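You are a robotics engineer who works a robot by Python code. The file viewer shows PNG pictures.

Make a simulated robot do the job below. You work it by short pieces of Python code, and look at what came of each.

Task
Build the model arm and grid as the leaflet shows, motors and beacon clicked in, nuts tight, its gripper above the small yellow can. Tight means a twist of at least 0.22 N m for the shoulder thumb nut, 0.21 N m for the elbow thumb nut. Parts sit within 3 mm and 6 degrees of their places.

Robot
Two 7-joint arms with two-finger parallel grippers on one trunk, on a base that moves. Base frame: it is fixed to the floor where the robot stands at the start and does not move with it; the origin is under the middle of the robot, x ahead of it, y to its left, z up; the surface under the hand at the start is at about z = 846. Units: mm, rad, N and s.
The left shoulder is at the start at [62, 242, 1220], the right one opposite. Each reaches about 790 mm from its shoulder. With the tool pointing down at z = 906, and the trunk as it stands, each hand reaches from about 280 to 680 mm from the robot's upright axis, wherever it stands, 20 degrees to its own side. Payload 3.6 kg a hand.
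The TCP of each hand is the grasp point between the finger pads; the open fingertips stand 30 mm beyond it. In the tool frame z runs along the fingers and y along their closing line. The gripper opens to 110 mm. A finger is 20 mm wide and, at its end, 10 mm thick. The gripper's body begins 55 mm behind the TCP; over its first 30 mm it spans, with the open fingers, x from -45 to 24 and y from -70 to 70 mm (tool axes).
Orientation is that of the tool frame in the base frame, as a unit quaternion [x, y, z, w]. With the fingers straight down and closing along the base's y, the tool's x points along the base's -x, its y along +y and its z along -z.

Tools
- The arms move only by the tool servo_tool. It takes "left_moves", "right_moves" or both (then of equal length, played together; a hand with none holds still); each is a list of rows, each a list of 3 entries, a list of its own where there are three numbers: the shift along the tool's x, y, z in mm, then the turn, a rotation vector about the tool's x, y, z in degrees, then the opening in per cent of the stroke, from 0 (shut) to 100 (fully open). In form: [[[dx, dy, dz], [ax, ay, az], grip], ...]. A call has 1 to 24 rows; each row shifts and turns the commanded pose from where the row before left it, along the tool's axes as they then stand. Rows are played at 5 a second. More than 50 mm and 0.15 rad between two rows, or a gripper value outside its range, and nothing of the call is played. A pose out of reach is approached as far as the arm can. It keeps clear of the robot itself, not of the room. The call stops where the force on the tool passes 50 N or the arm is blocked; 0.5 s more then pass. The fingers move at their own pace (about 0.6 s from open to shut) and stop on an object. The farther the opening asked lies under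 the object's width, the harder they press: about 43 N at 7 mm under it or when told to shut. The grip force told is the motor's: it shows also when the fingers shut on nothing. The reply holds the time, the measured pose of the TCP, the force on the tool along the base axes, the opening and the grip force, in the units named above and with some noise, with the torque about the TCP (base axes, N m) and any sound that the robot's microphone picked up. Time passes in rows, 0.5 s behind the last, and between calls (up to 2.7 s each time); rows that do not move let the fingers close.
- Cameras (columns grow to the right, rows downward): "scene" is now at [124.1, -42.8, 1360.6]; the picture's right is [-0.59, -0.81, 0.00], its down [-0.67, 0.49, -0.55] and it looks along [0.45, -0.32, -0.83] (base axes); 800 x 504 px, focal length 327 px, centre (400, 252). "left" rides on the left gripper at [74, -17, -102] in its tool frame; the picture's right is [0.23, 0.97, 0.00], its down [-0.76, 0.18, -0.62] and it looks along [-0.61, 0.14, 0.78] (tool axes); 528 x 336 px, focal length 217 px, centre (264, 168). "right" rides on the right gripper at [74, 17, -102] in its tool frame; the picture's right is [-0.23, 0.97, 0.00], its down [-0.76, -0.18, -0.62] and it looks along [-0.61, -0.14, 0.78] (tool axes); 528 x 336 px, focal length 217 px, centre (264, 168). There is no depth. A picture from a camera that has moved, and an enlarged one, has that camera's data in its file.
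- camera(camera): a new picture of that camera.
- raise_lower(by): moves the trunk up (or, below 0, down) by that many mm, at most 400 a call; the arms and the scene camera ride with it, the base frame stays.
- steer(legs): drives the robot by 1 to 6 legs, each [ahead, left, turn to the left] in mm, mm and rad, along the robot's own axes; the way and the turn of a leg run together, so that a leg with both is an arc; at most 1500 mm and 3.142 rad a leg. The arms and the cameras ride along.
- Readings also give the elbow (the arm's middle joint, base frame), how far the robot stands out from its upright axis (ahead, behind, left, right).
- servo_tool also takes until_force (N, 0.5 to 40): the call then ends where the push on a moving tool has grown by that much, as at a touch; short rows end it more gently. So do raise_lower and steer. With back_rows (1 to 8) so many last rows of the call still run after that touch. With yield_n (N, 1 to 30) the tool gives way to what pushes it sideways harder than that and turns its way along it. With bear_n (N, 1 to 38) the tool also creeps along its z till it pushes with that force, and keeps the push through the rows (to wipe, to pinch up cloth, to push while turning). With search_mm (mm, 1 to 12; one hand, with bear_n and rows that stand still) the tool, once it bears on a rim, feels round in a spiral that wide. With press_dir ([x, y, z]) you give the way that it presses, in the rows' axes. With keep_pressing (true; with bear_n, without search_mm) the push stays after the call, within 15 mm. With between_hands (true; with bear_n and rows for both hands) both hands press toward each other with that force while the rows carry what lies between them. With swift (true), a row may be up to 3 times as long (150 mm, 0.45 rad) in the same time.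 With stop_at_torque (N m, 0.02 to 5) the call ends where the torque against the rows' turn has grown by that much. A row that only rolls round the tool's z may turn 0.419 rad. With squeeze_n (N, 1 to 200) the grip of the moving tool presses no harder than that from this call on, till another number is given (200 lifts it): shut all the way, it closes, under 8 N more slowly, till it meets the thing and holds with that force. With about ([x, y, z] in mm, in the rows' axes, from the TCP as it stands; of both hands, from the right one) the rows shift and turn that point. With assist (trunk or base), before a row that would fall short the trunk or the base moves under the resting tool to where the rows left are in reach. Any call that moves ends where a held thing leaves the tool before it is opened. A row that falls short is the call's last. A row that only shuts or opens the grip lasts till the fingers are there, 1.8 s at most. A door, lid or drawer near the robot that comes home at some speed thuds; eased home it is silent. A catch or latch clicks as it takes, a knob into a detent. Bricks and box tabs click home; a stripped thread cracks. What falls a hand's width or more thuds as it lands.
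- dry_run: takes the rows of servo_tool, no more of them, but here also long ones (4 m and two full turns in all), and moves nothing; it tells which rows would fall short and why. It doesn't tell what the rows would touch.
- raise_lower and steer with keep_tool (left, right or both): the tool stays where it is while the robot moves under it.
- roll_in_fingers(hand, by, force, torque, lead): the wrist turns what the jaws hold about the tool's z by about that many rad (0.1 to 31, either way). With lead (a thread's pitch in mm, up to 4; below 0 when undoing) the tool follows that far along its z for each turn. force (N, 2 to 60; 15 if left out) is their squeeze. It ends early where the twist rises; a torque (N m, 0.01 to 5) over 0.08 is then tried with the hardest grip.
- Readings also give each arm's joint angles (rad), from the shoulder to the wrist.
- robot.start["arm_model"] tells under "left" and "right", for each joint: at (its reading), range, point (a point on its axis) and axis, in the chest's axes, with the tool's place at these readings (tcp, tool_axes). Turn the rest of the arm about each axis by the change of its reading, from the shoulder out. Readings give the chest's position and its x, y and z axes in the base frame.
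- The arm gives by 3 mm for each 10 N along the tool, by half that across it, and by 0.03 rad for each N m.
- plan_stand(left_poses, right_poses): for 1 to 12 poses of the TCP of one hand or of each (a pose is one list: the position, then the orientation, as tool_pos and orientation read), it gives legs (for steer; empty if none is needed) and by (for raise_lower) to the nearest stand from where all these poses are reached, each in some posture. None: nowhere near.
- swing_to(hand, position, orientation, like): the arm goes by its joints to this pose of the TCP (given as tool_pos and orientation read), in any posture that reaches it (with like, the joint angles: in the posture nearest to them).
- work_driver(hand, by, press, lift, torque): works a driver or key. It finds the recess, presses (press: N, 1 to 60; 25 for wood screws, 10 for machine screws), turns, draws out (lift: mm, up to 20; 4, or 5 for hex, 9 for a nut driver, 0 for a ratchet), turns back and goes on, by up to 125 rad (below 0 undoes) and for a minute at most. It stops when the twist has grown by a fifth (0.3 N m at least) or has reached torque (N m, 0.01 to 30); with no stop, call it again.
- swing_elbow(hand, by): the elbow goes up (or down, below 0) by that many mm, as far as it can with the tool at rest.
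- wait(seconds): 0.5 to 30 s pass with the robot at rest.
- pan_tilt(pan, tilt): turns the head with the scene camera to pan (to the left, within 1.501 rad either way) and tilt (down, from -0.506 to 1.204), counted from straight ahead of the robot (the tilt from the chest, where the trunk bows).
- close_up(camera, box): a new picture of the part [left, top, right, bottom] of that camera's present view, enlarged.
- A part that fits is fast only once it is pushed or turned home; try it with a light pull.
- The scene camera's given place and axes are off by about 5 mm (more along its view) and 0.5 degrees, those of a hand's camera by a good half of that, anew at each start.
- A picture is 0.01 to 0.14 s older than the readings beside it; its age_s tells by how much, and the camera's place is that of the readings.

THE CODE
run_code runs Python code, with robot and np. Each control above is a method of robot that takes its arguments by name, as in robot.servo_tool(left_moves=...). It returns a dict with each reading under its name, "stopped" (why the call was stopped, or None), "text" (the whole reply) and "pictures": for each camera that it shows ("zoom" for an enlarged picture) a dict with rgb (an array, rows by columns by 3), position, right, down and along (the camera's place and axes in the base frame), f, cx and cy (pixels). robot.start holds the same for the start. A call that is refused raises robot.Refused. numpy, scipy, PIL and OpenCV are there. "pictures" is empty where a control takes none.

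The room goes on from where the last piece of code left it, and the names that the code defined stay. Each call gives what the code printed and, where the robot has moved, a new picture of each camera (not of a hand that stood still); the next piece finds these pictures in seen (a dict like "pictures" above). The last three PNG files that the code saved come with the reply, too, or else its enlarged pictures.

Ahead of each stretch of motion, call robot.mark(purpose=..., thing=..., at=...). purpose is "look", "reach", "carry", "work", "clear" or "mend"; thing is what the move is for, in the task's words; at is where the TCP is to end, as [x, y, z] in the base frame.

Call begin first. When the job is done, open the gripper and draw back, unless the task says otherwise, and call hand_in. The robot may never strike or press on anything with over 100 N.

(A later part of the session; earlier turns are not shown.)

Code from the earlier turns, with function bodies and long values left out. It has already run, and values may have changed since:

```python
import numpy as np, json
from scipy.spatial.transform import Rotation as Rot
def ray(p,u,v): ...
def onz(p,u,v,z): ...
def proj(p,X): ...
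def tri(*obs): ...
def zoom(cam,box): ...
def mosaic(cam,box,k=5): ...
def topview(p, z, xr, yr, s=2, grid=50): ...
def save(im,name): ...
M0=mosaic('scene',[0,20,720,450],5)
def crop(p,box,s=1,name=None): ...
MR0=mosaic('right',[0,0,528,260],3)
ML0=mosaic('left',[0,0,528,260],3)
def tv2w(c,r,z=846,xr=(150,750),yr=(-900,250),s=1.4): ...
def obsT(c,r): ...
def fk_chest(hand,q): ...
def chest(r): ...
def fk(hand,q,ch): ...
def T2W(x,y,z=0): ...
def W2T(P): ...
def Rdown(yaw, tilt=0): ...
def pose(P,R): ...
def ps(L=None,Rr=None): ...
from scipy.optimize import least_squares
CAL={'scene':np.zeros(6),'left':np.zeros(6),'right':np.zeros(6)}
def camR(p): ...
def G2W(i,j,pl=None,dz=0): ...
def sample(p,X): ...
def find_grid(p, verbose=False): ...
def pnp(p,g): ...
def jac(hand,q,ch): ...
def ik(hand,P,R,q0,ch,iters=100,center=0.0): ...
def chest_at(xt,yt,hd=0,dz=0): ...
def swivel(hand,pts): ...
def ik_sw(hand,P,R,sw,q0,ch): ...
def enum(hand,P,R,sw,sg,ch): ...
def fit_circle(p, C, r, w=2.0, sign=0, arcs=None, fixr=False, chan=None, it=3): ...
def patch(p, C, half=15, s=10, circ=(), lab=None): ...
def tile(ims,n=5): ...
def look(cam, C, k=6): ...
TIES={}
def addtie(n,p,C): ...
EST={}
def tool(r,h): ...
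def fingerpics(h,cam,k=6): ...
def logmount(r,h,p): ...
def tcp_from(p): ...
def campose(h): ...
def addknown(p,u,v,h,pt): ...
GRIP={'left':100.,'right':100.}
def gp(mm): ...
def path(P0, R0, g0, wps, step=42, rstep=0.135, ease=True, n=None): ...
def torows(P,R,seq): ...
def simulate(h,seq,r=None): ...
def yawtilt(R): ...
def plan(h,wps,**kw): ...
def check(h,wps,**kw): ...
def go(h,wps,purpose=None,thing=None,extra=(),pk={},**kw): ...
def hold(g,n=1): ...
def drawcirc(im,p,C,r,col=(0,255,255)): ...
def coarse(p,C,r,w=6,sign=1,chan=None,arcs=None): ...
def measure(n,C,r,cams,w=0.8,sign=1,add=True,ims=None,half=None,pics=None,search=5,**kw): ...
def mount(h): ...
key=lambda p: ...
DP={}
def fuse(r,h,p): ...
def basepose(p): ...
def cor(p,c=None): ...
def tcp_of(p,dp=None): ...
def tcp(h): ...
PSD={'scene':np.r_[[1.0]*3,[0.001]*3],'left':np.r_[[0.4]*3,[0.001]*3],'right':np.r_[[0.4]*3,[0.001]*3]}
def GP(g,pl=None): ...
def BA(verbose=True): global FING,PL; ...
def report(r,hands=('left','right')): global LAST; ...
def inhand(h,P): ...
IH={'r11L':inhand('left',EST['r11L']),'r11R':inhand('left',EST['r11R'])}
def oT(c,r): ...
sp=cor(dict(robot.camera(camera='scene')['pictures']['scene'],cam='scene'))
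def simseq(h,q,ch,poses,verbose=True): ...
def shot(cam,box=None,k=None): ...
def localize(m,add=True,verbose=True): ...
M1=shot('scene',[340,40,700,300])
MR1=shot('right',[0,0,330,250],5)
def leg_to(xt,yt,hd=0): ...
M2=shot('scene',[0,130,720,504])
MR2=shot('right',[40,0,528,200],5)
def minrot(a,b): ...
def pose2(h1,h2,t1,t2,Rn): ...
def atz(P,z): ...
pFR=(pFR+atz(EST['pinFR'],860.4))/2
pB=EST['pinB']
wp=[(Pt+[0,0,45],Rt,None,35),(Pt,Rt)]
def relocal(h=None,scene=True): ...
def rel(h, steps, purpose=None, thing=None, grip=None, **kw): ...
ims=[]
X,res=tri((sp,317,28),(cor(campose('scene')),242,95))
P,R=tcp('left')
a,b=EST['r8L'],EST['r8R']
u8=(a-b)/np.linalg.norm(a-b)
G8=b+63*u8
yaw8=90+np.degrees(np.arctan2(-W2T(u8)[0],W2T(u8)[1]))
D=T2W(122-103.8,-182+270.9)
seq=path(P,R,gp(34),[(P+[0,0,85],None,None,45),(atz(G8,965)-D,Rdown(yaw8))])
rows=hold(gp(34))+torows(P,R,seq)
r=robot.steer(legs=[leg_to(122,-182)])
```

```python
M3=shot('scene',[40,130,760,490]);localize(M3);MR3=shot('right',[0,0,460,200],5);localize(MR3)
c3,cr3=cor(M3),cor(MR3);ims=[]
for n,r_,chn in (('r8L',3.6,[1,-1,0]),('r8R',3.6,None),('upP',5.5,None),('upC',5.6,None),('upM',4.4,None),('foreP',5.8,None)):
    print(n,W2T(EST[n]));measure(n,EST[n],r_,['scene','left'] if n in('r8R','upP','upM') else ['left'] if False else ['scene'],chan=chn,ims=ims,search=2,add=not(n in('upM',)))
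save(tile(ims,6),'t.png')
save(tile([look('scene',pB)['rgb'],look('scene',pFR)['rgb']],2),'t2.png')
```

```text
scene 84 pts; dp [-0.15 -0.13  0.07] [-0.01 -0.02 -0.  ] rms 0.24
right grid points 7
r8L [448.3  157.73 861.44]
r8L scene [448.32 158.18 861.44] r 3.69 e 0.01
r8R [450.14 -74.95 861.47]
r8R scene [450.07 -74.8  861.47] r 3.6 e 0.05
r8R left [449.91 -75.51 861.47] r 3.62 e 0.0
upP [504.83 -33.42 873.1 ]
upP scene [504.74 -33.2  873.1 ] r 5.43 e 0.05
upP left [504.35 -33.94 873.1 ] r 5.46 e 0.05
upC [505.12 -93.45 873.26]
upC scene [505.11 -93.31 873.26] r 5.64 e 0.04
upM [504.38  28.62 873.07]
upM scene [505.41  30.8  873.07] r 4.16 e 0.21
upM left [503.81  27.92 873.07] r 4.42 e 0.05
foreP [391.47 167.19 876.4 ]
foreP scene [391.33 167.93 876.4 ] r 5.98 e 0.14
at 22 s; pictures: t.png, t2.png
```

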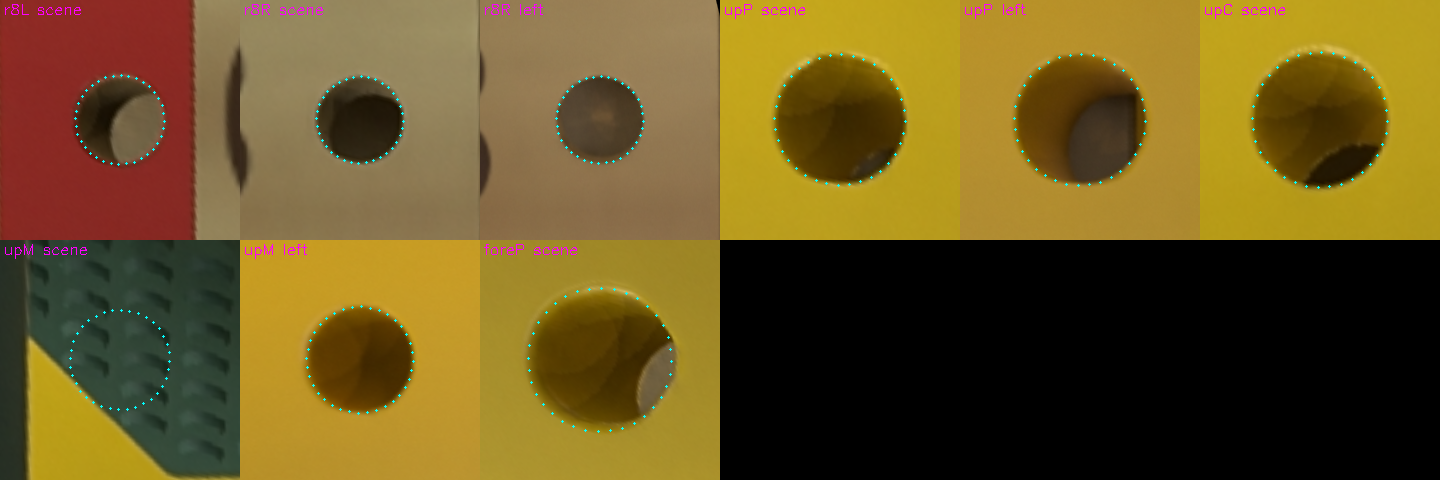

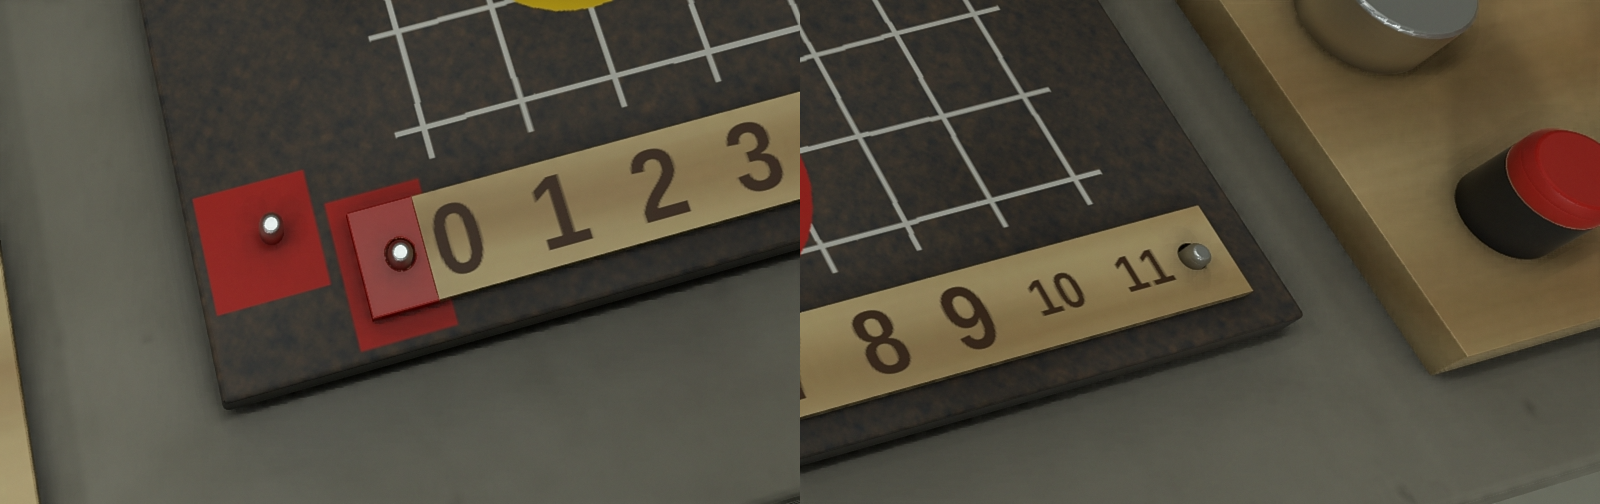

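```python
r=go('left',[(atz(G8,887.3),Rdown(yaw8))],'reach','short ruler of the grid',extra=hold(gp(34))+hold(0),pk=dict(step=30))
ims=[]
o=measure('upP',EST['upP'],5.5,['left'],ims=ims,search=2,add=False);print(W2T(EST['upP']))
o1=measure('a',EST['r8L'],3.6,['scene'],ims=ims,add=False,chan=[1,-1,0]);o2=measure('b',EST['r8R'],3.6,['scene','left'],ims=ims,add=False)
save(tile(ims,6),'t.png')
```

```text
left_mean force : [0.11, 0.39, -0.31]
left T [448.95 -11.37 887.09] read-fk [ 0.31 -0.67  0.04] ytr (90.32, -0.05, 0.04) F [0.4, -0.8, 1.0] M [-0.02, -0.01, 0.01] w 22.9 43.1
   q [ 1.71  0.73 -2.15  2.27 -2.32  1.34 -0.32] elbow [ 435.  246. 1208.] sw 72
t 24.1 out [566.0, 313.0, 505.0, 514.0] chest z 1220.4
   off aim [-0.69  0.58 -0.21] [-0.05  0.05 -0.13]
upP left [504.46 -33.25 873.1 ] r 5.46 e 0.05
[504.83 -33.42 873.1 ]
a scene [448.01 158.74 861.44] r 3.69 e 0.01
b scene [449.49 -74.22 861.47] r 3.6 e 0.01
b left [449.44 -74.2  861.47] r 3.64 e 0.0
at 24 s; pictures: scene, left, t.png
```

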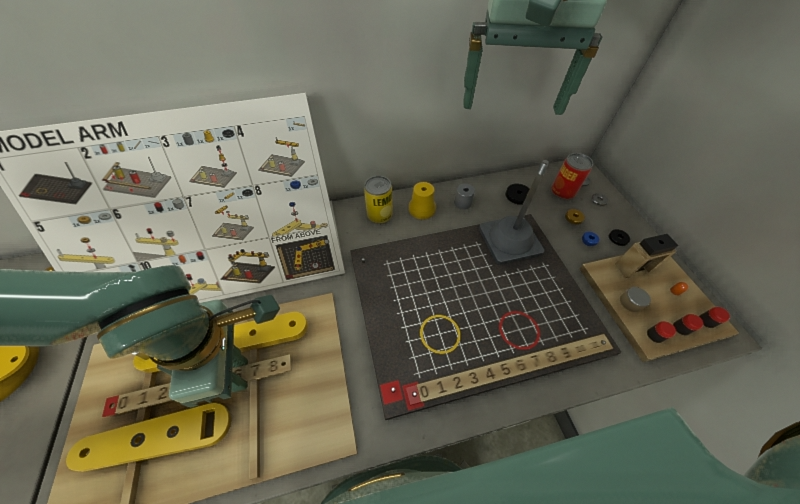

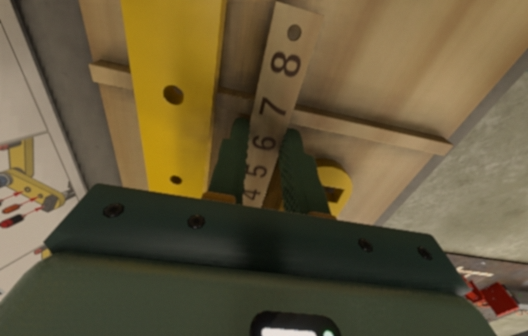

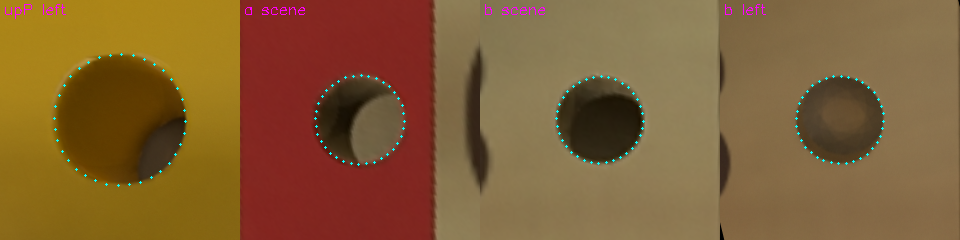

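```python
IH['r8L']=inhand('left',o1[0][1]);IH['r8R']=inhand('left',o2[1][1]);print(IH['r8L'],IH['r8R'])
pA,pBL=EST['pinA'],EST['pinBL']
Pt,Rt=pose2(IH['r8L'],IH['r8R'],atz(pA,870),atz(pBL,870),Rdown(180));print(W2T(Pt),yawtilt(Rt))
P,R=tcp('left')
wp=[(P+[0,0,50],None,None,25),(Pt+[0,0,45],Rt,None,25),(Pt,Rt)]
seq,rows=plan('left',wp);d=robot.dry_run(left_moves=rows)['text'];print(len(rows),d)
if d=='every row is in reach':
    r=go('left',wp,'carry','short ruler of the grid')
    relocal('left');P,R=tcp('left');print(W2T(P),yawtilt(R));ims=[]
    for n,chn,pin,cams in (('r8L',[1,-1,0],pA,['scene']),('r8R',None,pBL,['left'])):
        C=P+R@IH[n];print('predicted',W2T(C),'pin',W2T(pin));measure(n,C,3.6,cams,add=False,chan=chn,ims=ims,search=3,half=16)
    save(tile(ims,6),'t2.png')
```

```text
[-170.14   -0.02   25.48] [62.81 -0.16 25.68]
[ 545.21 -223.77  895.63] (-179.53, -0.05, -0.0)
16 every row is in reach
left T [ 546.83 -224.55  895.13] read-fk [-0.22 -0.14 -0.44] ytr (-179.64, -0.17, 0.01) F [0.1, 0.7, -0.4] M [-0.03, -0.03, 0.01] w 22.9 42.6
   q [ 1.49  0.07 -1.76  1.5  -2.25  1.62  0.99] elbow [ 490.   50. 1150.] sw 89
t 27.7 out [566.0, 313.0, 304.0, 514.0] chest z 1222.3
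   off aim [ 1.62 -0.78 -0.5 ] [-0.03 -0.12 -0.11]
scene 81 pts; dp [ 0.25 -0.21  0.19] [-0.01 -0.03  0.01] rms 0.23
left 26 pts; dp [ 0.05 -0.64 -0.4 ] [ 0.05  0.   -0.06] rms 0.25
[ 547.66 -224.41  894.98] (-179.6, -0.21, -0.04)
predicted [ 377.62 -225.57  868.86] pin [ 375.1  -225.14  860.55]
r8L scene [ 378.21 -225.6   868.86] r 3.66 e 0.04
predicted [ 610.56 -223.79  869.54] pin [ 608.04 -223.11  860.4 ]
r8R left [ 610.56 -223.73  869.54] r 3.6 e 0.01
at 28 s; pictures: scene, left, t2.png
```

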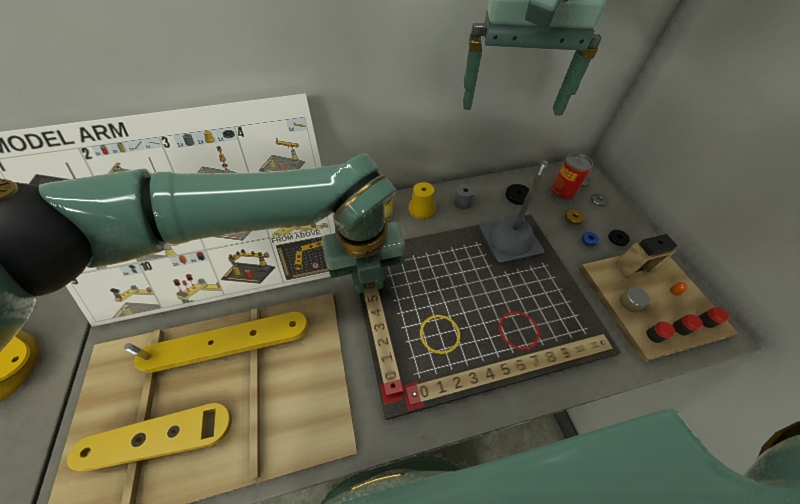

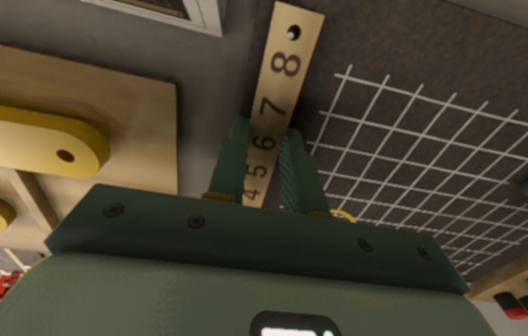

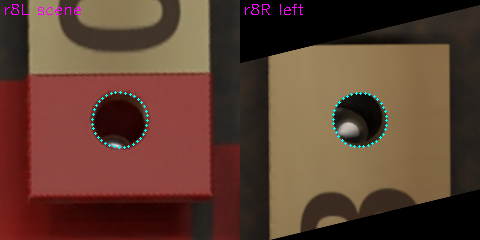

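```python
r=rel('left',[(-2.7,0.55,-1.5),(0,0,-2),(0,0,-3),(0,0,-3),(0,0,-2.5),(0,0,-2)],'carry','short ruler of the grid',until_force=4)
P,R=tcp('left')
save(tile([look('scene',P+R@IH['r8L'])['rgb'],look('left',P+R@IH['r8R'],4)['rgb']],2),'t2.png')
```

```text
STOPPED: stopped in row 5 (left hand): the force on the tool changed by as much as was asked; the commanded pose now lies on the row's line, as far along as the tool got
   stopped in row 5 (left hand) : the force on the tool changed by as much as was asked; the commanded pose now lies on the row's line, as far along as the tool got
left T [ 543.93 -223.53  888.46] read-fk [-1.15 -0.68 -0.62] ytr (-179.53, -0.23, 0.01) F [1.3, -0.5, -0.1] M [-0.05, -0.07, 0.09] w 22.9 43.0
   q [ 1.47  0.08 -1.77  1.51 -2.26  1.61  1.01] elbow [ 487.   54. 1148.] sw 89
t 29.2 out [566.0, 313.0, 305.0, 515.0] chest z 1222.2
   moved [-3.74  0.88 -6.52]
at 29 s; pictures: scene, left, t2.png
```

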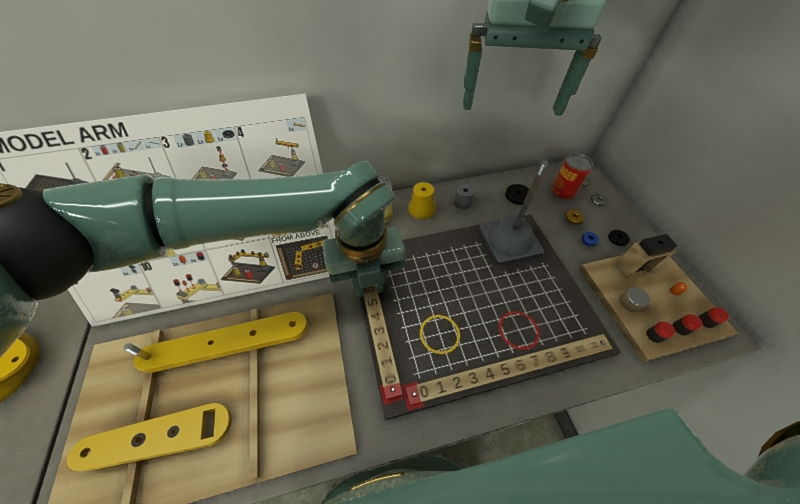

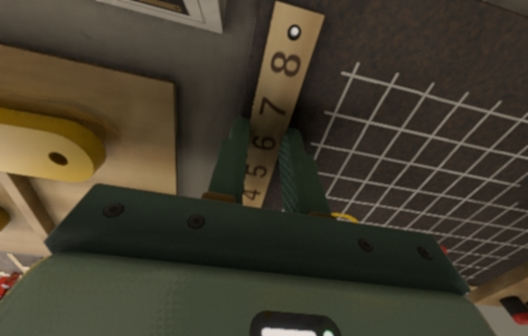

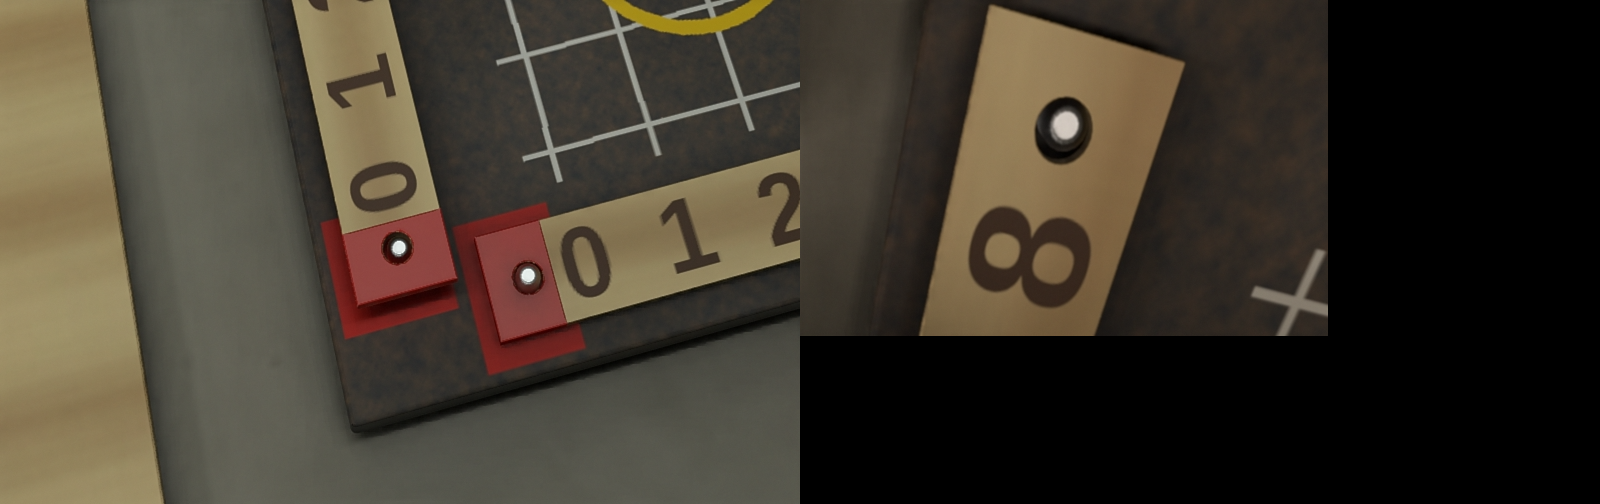

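```python
r=rel('left',[(0.7,-0.25,-0.5),(0,0,-2.5),(0,0,-2.5),(0,0,-2)],'carry','short ruler of the grid',until_force=6)
P,R=tcp('left')
save(tile([look('scene',P+R@IH['r8L'])['rgb'],look('left',P+R@IH['r8R'],4)['rgb']],2),'t2.png')
```

```text
left T [ 544.45 -223.36  882.52] read-fk [1.33 0.73 0.57] ytr (-179.66, -0.27, -0.02) F [1.6, -1.2, -0.8] M [0.0, -0.03, -0.04] w 22.9 42.6
   q [ 1.46  0.07 -1.77  1.5  -2.27  1.6   1.  ] elbow [ 485.   49. 1145.] sw 89
t 30.7 out [566.0, 313.0, 304.0, 515.0] chest z 1222.2
   moved [ 0.53  0.17 -5.94]
at 31 s; pictures: scene, left, t2.png
```

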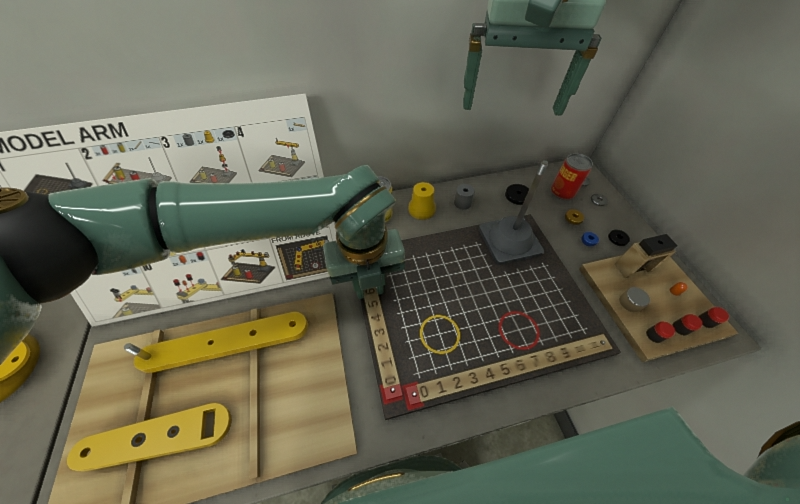

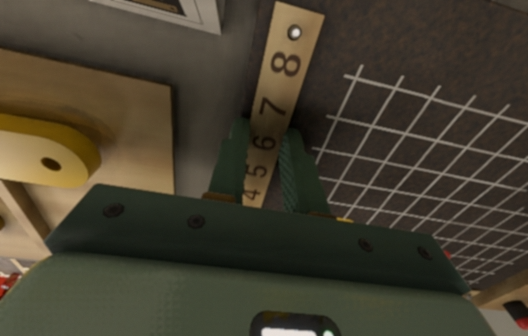

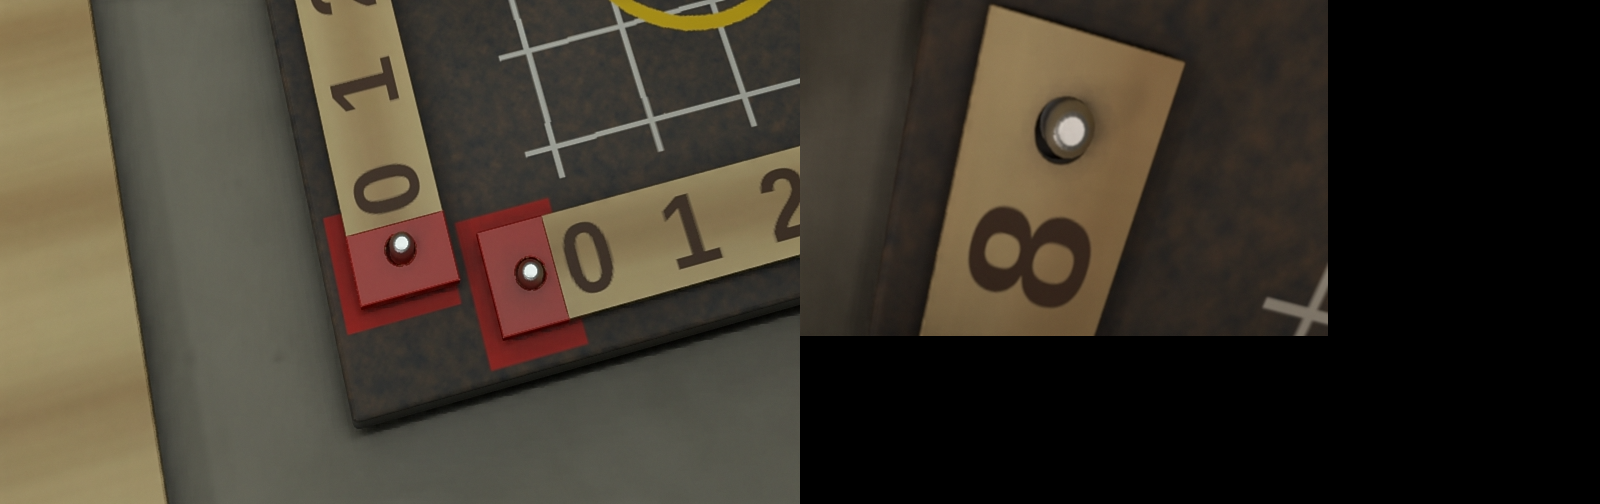

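```python
def localize_ties(m,obs):
    # obs: list of (u,v,world point)
    k=key(m);sd=PSD[m['cam']]*1.3
    def f(d):
        p=cor(m,CAL[m['cam']]+d);X=np.array([o[2] for o in obs]);w=(X-p['position'])@p['along']
        return np.r_[((proj(p,X)-np.array([o[:2] for o in obs]))*w[:,None]/p['f']).ravel()/0.25,d/sd]
    s=least_squares(f,np.zeros(6),x_scale=sd,loss='soft_l1',f_scale=2);DP[k]=s.x;return s.x
def tri_circle(n,C,r,pics,ims=None,add=True,**kw):
    C=np.array(C,float)
    for it in range(2):
        o=[]
        for p in pics:
            p=cor(p);C1=coarse(p,C,r,kw.get('search',3),kw.get('sign',1),kw.get('chan'),kw.get('arcs')) if kw.get('search',3) else C
            f=fit_circle(p,C1,r,kw.get('w',0.8),sign=kw.get('sign',1),chan=kw.get('chan'),arcs=kw.get('arcs'))
            if f: o.append((p,*f))
        C,res=tri(*[(p,*proj(p,Cf)) for p,Cf,rf,e in o]);r=np.median([x[2] for x in o])
    print(n,W2T(C),'r',np.array([x[2] for x in o]),'res',np.array(res))
    if add:
        TIES[n]=[]
        for p,Cf,rf,e in o: addtie(n,p,Cf)
    if ims is not None:
        for p,Cf,rf,e in o: hh=max(r*1.5,9);ims.append(patch(p,Cf,hh,100/hh,[(Cf,rf)],n+' '+p['cam']))
    EST[n]=C;return C,r
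ims=[]
tri_circle('cone',EST['cone'],5.5,[M1,MR1,M2,MR2,M3,MR3],ims)
tri_circle('spacer',EST['spacer'],5.5,[M1,M2,MR2,M3,MR3],ims)
tri_circle('postTop',atz(T2W(588.2,-508.4),1043.4),3.95,[MR1,M2,MR2,M3,MR3],ims,sign=-1,search=2)
tri_circle('blue',EST['blue'],5.25,[M1,MR1,M2,M3],ims,search=2)
tri_circle('gold',EST['gold'],5.25,[M1,MR1,M2,M3],ims,search=2)
save(tile(ims,9),'t.png')
BA(2)
```

```text
cone [ 719.7  -370.02  898.62] r [5.5  5.54 5.51 5.57 5.51 5.56] res [0.54 0.29 0.63 0.15 0.52 1.91]
spacer [ 716.94 -462.04  877.99] r [5.4  5.52 5.59 5.5  5.6 ] res [0.55 0.76 0.42 0.63 1.85]
postTop [ 588.95 -509.25 1042.85] r [3.97 3.95 3.97 3.96 3.95] res [0.36 0.7  0.63 0.63 1.5 ]
blue [ 557.45 -666.96  853.7 ] r [5.25 5.24 5.31 5.29] res [0.08 0.11 0.08 0.07]
gold [ 616.43 -668.08  853.69] r [5.15 5.27 5.33 5.33] res [0.08 0.1  0.08 0.09]
scene [ 0.79 -0.98  7.23] [-0.01  0.02 -0.45] +- [0.61 0.65 0.73] [0.04 0.04 0.05]
left [-1.58 -1.28  1.23] [-0.12  0.26  0.09] +- [0.23 0.41 0.49] [0.07 0.06 0.05]
right [-2.23  1.55 -5.67] [-0.14 -0.06  0.2 ] +- [0.2  0.37 0.49] [0.05 0.05 0.05]
PL [ 346.29 -322.69  851.54] -0.1417 25.407 +- [0.24 0.23 0.64 0.   0.02] fing [-0.13  0.72  0.02]
grid rms 0.24 tie max 0.38 pinFR known max 0.23
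  dp scene [-0.08 -0.2  -0.15] [-0.01  0.01 -0.01]
  dp right [-0.35  0.15 -0.15] [-0.02 -0.01  0.02]
  dp left [-0.31 -0.61  0.06] [ 0.02 -0.01  0.03]
  dp scene [-0.08 -0.25 -0.18] [-0.02  0.    0.  ]
  dp right [-0.48  0.03  0.44] [-0.   -0.06 -0.02]
  dp scene [0.4  0.23 0.28] [ 0.02 -0.01  0.  ]
  dp left [ 0.46  0.03 -0.1 ] [-0.    0.03  0.03]
  dp scene [-0.18  0.15  0.19] [ 0.02  0.   -0.01]
  dp left [-0.02  0.34  0.14] [-0.01  0.01 -0.03]
  dp left [-0.23  0.23  0.09] [-0.02 -0.02 -0.01]
  dp left [-0.24  0.17 -0.08] [-0.01 -0.01 -0.01]
  dp right [ 0.   -0.49 -0.13] [ 0.03 -0.02  0.  ]
  dp right [0.81 0.34 0.03] [-0.01  0.09  0.01]
  r11L [337.17 208.87 861.11]
  r11R [ 333.92 -100.48  861.59]
  r8L [448.43 157.54 861.56]
  r8R [450.04 -75.21 861.41]
  foreP [391.52 167.05 876.65]
  upM [504.37  28.35 873.15]
  upP [504.65 -33.71 873.25]
  upC [505.01 -93.76 873.26]
  foreA [392.06 109.08 870.71]
  foreB [392.26  69.21 866.54]
  pinA [ 374.8  -225.38  860.49]
  pinB [ 361.69 -253.65  859.93]
  pinBL [ 607.87 -223.64  860.35]
  pinFR [ 363.64 -561.78  861.28]
  cone [ 719.02 -370.15  899.45]
  spacer [ 716.4  -462.08  878.56]
  postTop [ 588.61 -509.3  1042.96]
  blue [ 556.76 -667.8   853.58]
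  gold [ 615.8  -669.02  853.56]
at 31 s; pictures: t.png
```

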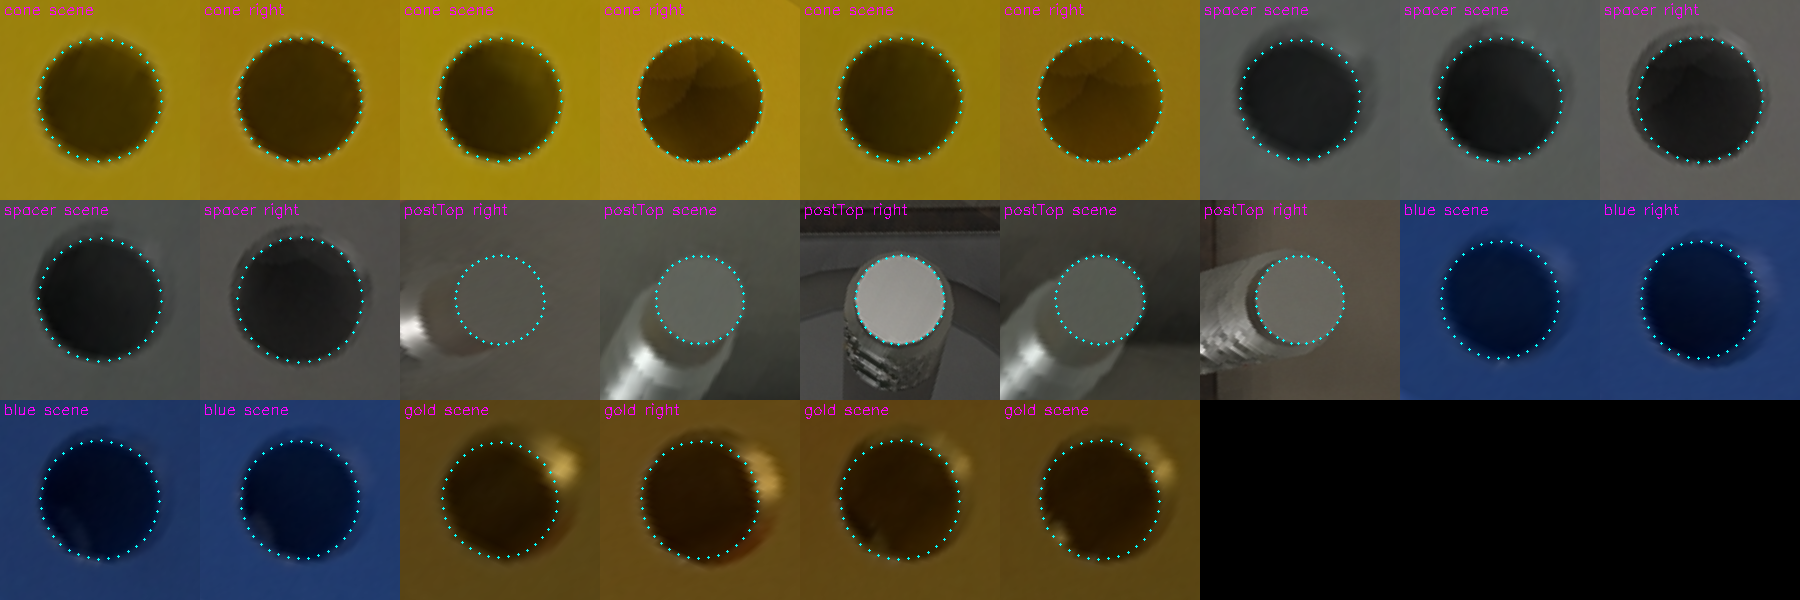

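```python
ims=[];RAD={}
for n,C,r_,pics,kw in [('ycan',EST['ycan'],24,[M1,MR1,M3,MR3,MR2],dict(sign=0,search=4,w=2)),('rcan',EST['rcan'],24,[M1,M2,M3,MR2],dict(sign=0,search=4,w=2))]:
    RAD[n]=tri_circle(n,C,r_,pics,ims,add=False,**kw)[1]
for n,C in [('bwBig',T2W(709,-589,851)),('bw1',EST['bw1']),('w1',EST['w1']),('gold',EST['gold']),('blue',EST['blue']),('cone',EST['cone']),('spacer',EST['spacer'])]:
    for p in (M3,MR2,MR3): ims.append(patch(cor(p),C,33.3,3,[(C,5),(C,15),(C,25)],n))
save(tile(ims,9),'t.png')
for n,ij,chn in (('yring',(2,2),[1,1,-1]),('rring',(7,1),[1,-1,0])):
    measure(n,G2W(*ij),32,None,pics=[cor(M3),cor(MR1)],add=False,sign=-1,chan=chn,w=1.5,search=2);print(W2T(G2W(*ij)))
```

```text
ycan [ 722.84 -278.56  927.08] r [24.33 24.36 24.39 25.02 25.04] res [0.13 0.22 0.43 0.11 0.23]
rcan [ 693.84 -690.25  927.25] r [24.39 24.34 24.99 24.35] res [0.55 0.33 0.21 0.31]
yring scene [ 441.34 -318.74  851.54] r 32.4 e 0.1
yring right [ 441.33 -318.74  851.54] r 32.39 e 0.1
[ 441.22 -318.59  851.54]
rring scene [ 416.73 -445.93  851.54] r 32.38 e 0.08
rring right [ 416.69 -445.94  851.54] r 32.39 e 0.09
[ 416.61 -445.78  851.54]
at 31 s; pictures: t.png
```

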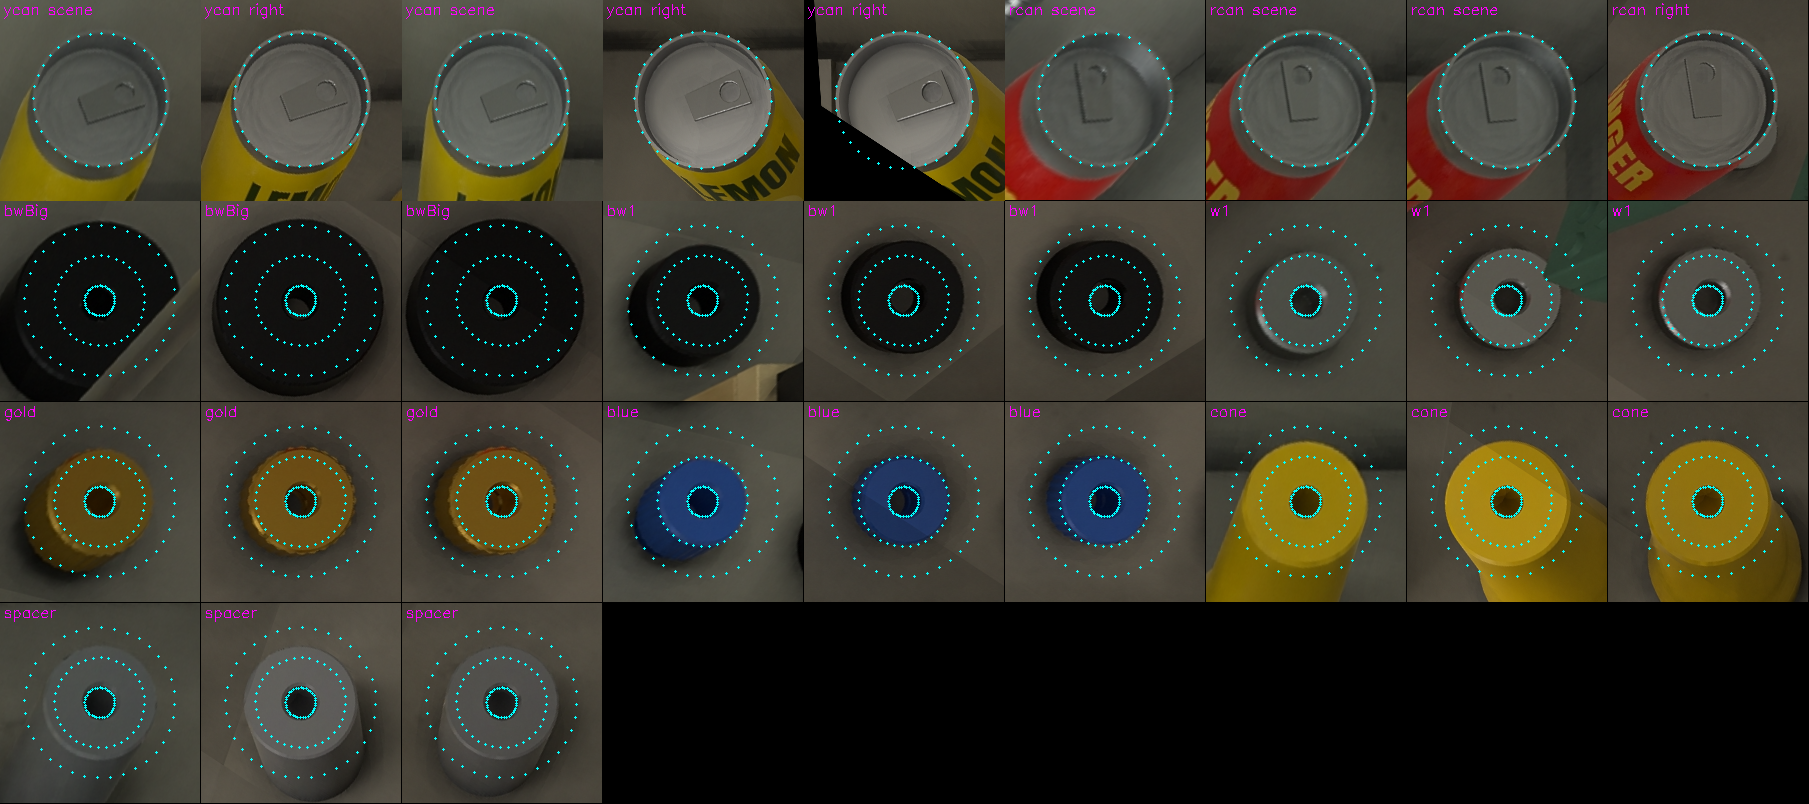

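```python
ims=[];ML3=shot('left',[0,0,528,200],4)
X,res=tri((cor(M0),*proj(M0,tv2w(268,232))),(cor(campose('scene')),131,348));print(W2T(X),res)
for p in (M0,ML0,MR0,M2,shot('scene',[100,310,180,380],6)): ims.append(patch(cor(p),X,20,5,[(X,4)],p['cam']))
save(tile(ims,5),'t.png')
im=patch(cor(M2),T2W(450,60,873.2),170,3.5,[(EST['upP'],5),(EST['upM'],4),(T2W(504.6,0,873.2),20)]);save(im,'t2.png')
```

```text
[503.37 115.38 915.55] [np.float64(2.2292706874360166), np.float64(2.2292706874358967)]
at 31 s; pictures: t.png, t2.png
```

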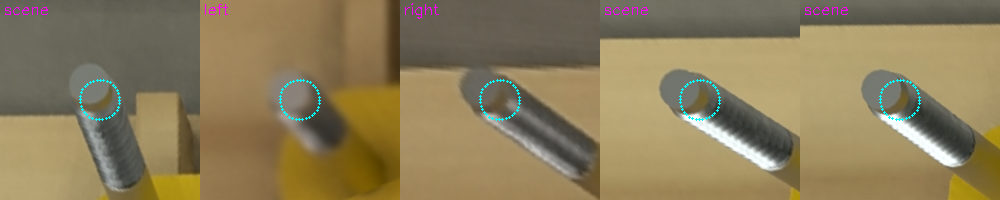

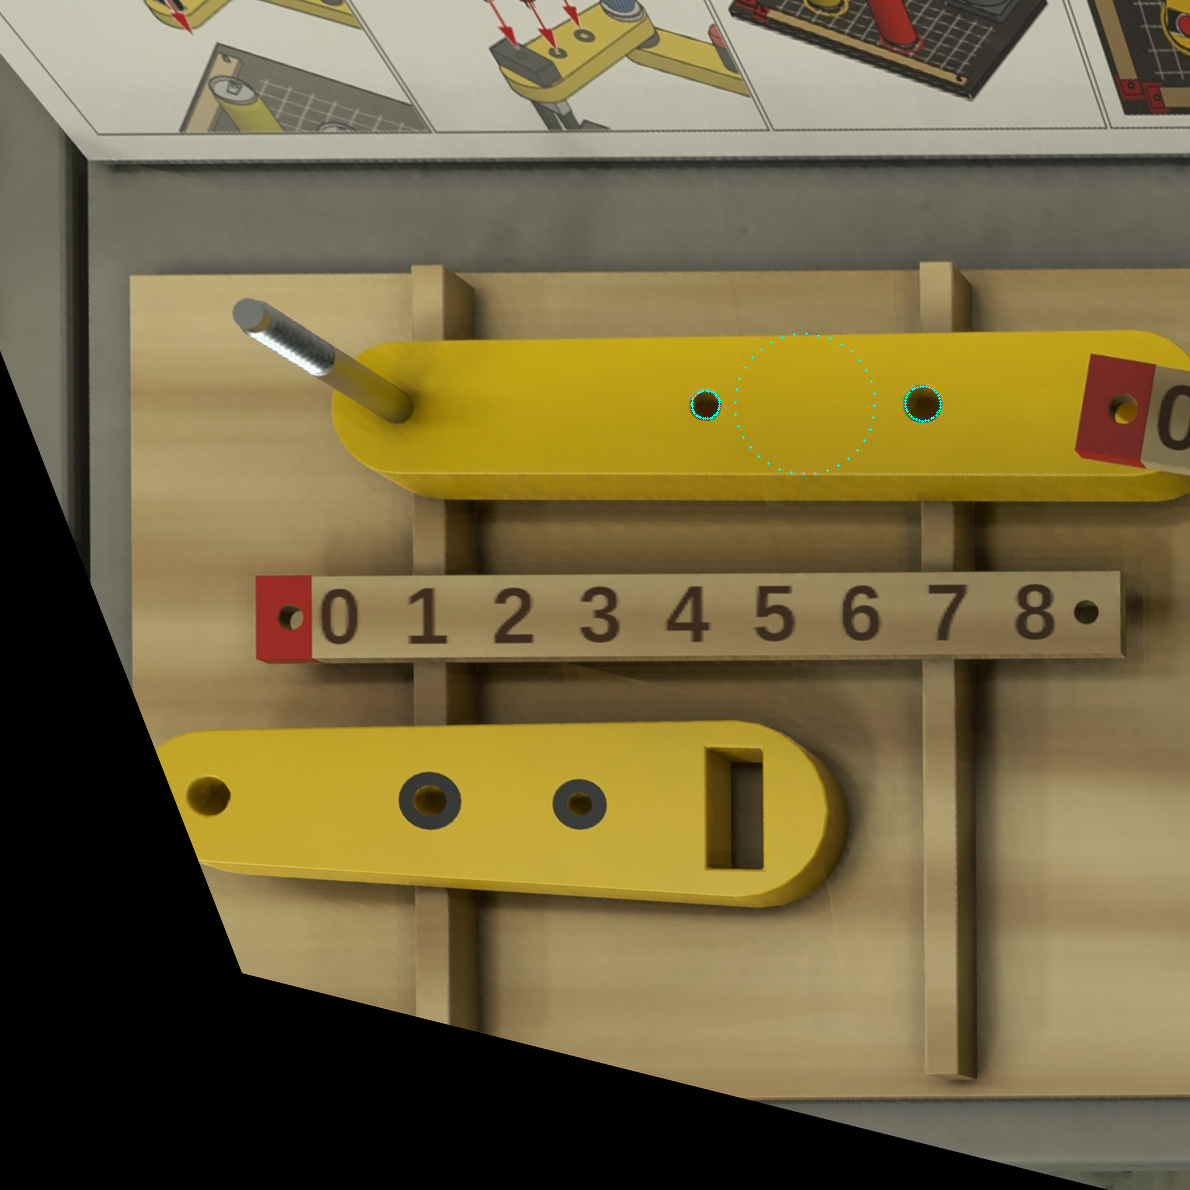

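```python
Mz=shot('scene',[100,310,180,380],6)
Xs,res=tri(*[(cor(p),*proj(cor(p),X+T2W((100-r_)/5,(100-c)/5))) for p,c,r_ in ((M0,89,82),(MR0,79,85),(M2,79,87),(Mz,80,87))]);print(W2T(Xs),res)
ims=[];tri_circle('stud',Xs,3.95,[M0,MR0,M2,Mz],ims,sign=0,search=1.5,add=False);save(tile(ims,5),'t.png')
uL=EST['upM']-EST['upC'];uL[2]=0;uL/=np.linalg.norm(uL);yawU=270+np.degrees(np.arctan2(-W2T(uL)[0],W2T(uL)[1]));print(yawU,'stud s',(EST['stud']-EST['upP'])@uL)
RU=Rdown(yawU,38);GU=atz(EST['upP']+106*uL,865.5)-RU[:,2]*21;print(W2T(GU),RU.T@(EST['stud']-GU))
P,R=tcp('left')
wpl=[(P+[0,0,60],None,gp(34),30),(T2W(500,-60,985),Rdown(225,15),gp(50),80),(GU+[0,0,85],RU,gp(56))]
check('left',wpl)
yc=W2T(EST['ycan']);wpr=[(T2W(yc[0]-8,yc[1]-8,1050),Rdown(0),gp(76),60),(T2W(yc[0],yc[1],985),)]
check('right',wpr)
```

```text
[504.08 116.55 918.91] [np.float64(0.07595226877194333), np.float64(0.17599314489230317), np.float64(0.09597380522600399), np.float64(0.30385711666468346)]
stud [503.65 116.44 918.89] r [3.99 3.89 3.94 3.95] res [0.1  0.18 0.06 0.23]
270.3010194075899 stud s 150.155984159349
[504.03  85.21 882.05] [  1.92  -0.21 -48.26]
16 rows; every row is in reach | sim end [ 1.03  1.36 -1.18  2.04 -1.55  1.21  1.7 ] err 0.0 elbow [ 265.  357. 1172.] sw 88 min elbow y 54
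8 rows; every row is in reach | sim end [ 1.76  0.16 -1.93  0.94  2.32 -1.6   1.21] err 0.0 elbow [ 495. -448. 1233.] sw 70 min elbow y -610
at 31 s; pictures: scene, t.png
```

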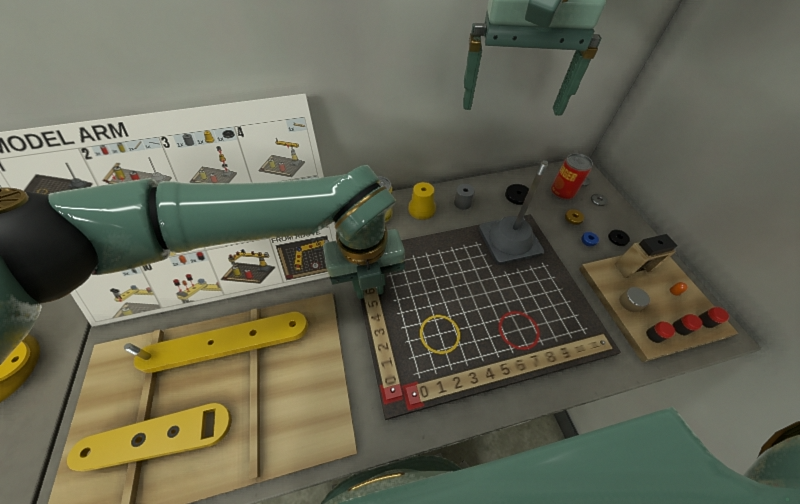

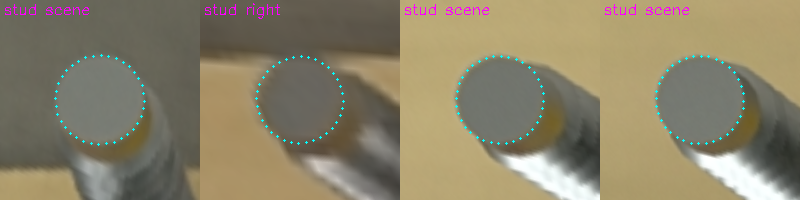

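```python
GU=atz(EST['upP']+114*uL,865.5)-RU[:,2]*21;print(W2T(GU),RU.T@(EST['stud']-GU))
P,R=tcp('left')
seqL=path(P,R,gp(34),[(P+[0,0,60],None,gp(34),30),(T2W(500,-60,985),Rdown(225,15),gp(50),80),(GU+[0,0,85],RU,gp(56))])
rowsL=hold(gp(34))+torows(P,R,seqL)
seqR,rowsR=plan('right',wpr,n=len(rowsL)-5);rowsR=hold(100,5)+rowsR
robot.mark(purpose='reach',thing='yellow can',at=[float(v) for v in seqR[-1][0]])
r=robot.servo_tool(left_moves=rowsL,right_moves=rowsR);GRIP['left']=gp(56);GRIP['right']=gp(76);report(r)
ims=[];o=measure('ycan',EST['ycan'],24.7,['right'],add=False,sign=0,w=1.5,ims=ims,search=3,pics=[look('right',EST['ycan'],3)]);print(W2T(EST['ycan']))
o=measure('cone',EST['cone'],5.5,['right'],add=False,ims=ims,search=3);print(W2T(EST['cone']))
save(tile(ims+[look('scene',pA)['rgb']],3),'t.png')
```

```text
[503.99  93.21 882.05] [ -4.38  -0.21 -43.33]
left T [502.15  92.99 967.04] read-fk [ 1.12 -0.72 -1.64] ytr (-89.65, 38.05, -0.02) F [-0.2, -0.4, 0.0] M [0.04, -0.02, 0.0] w 55.4 0.0
   q [ 1.03  1.38 -1.19  2.03 -1.52  1.21  1.67] elbow [ 258.  359. 1174.] sw 87
right T [ 722.84 -277.31  985.58] read-fk [ 0.72 -0.86  0.4 ] ytr (0.03, 0.07, -0.19) F [-0.9, 0.8, -0.1] M [-0.04, -0.02, 0.01] w 76.3 0.1
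   q [ 1.75  0.16 -1.9   0.94  2.29 -1.61  1.23] elbow [ 497. -449. 1231.] sw 72
t 35.7 out [657.0, 313.0, 611.0, 340.0] chest z 1222.2
ycan right [ 723.25 -277.81  927.08] r 25.08 e 0.05
[ 722.84 -278.56  927.08]
cone right [ 719.17 -369.44  899.45] r 5.58 e 0.01
[ 719.02 -370.15  899.45]
at 36 s; pictures: scene, right, left
```

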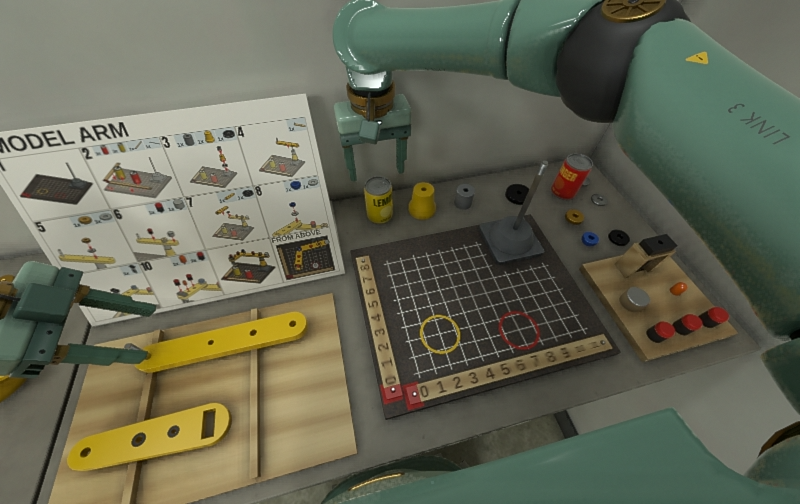

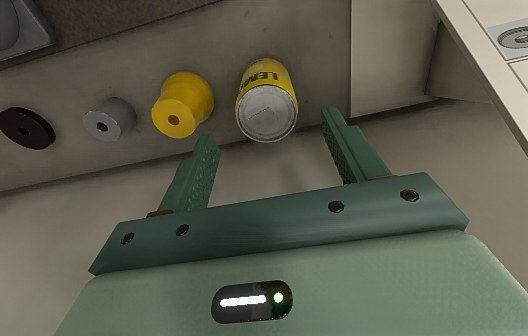

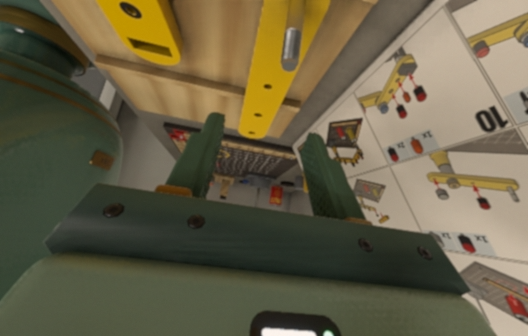

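```python
r=go('right',[(T2W(723.25,-277.9,924),Rdown(0))],'reach','yellow can',extra=hold(gp(76))+hold(0),pk=dict(step=30),squeeze_n=22)
P,R=tcp('right');ims=[]
o=measure('ycan',EST['ycan'],25,['right'],add=False,sign=0,w=1.5,ims=ims,search=3,pics=[look('right',EST['ycan'],2.2)])
IH['ycan']=inhand('right',o[0][1]);print(IH['ycan']);save(tile(ims),'t.png')
```

```text
right_mean force : [0.04, -0.11, 0.13]
right T [ 724.56 -279.02  924.42] read-fk [ 0.99  0.55 -0.04] ytr (0.01, -0.13, 0.2) F [-0.9, -0.4, 2.2] M [-0.01, 0.06, -0.02] w 50.9 18.6
   q [ 1.65  0.12 -1.94  0.85  2.23 -1.5   1.14] elbow [ 495. -437. 1193.] sw 71
t 38.2 out [661.0, 313.0, 611.0, 329.0] chest z 1221.2
   off aim [ 1.31 -1.12  0.42] [0.21 0.1  0.02]
ycan right [ 724.21 -279.19  927.08] r 25.09 e 0.05
[ 0.36 -0.16 -2.67]
at 38 s; pictures: scene, right, t.png
```

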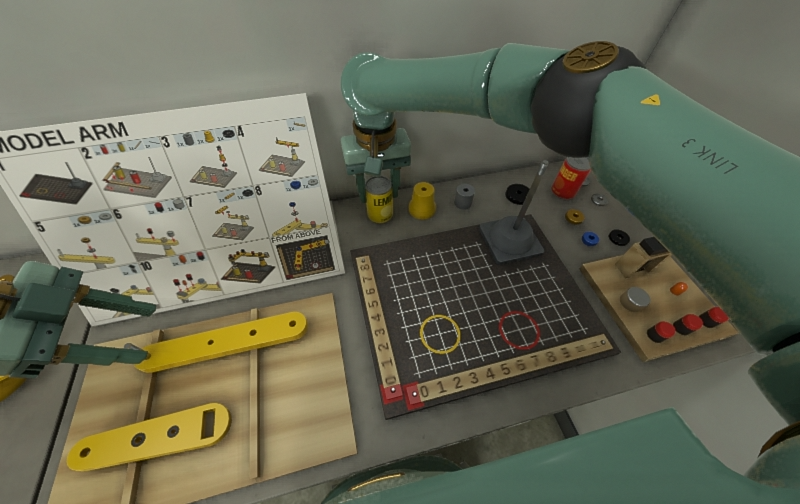

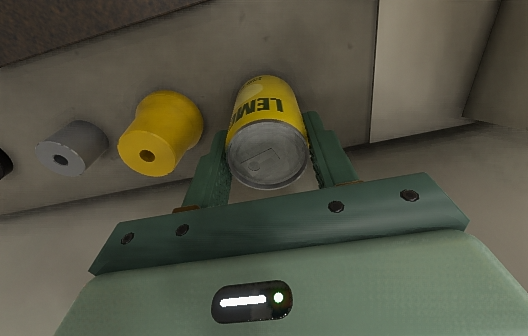

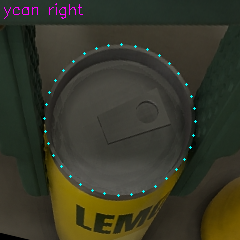

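```python
A_=np.array([588.2,-182,846.]);B_=np.array([745.3,-184.7,1104.3])
def leafview(p,y0,y1,s0,s1,k=8):
    up=(B_-A_)/np.linalg.norm(B_-A_);up[1]=0
    S_,Y_=np.meshgrid(np.arange(s1,s0,-1/k),np.arange(y0,y1,-1/k),indexing='ij')
    X=np.stack([A_[0]+S_*up[0],Y_,A_[2]+S_*up[2]],-1)
    W=X[...,0:1]*T2W(1,0)+X[...,1:2]*T2W(0,1)+X[...,2:3]*np.array([0,0,1.])
    return sample(cor(p),W)
Lf=shot('scene',[90,130,350,300],6)
save(leafview(Lf,20,-190,0,100,8),'lf1.png');save(leafview(Lf,120,-90,170,290,8),'lf2.png')
```

```text
at 38 s; pictures: lf1.png, lf2.png
```

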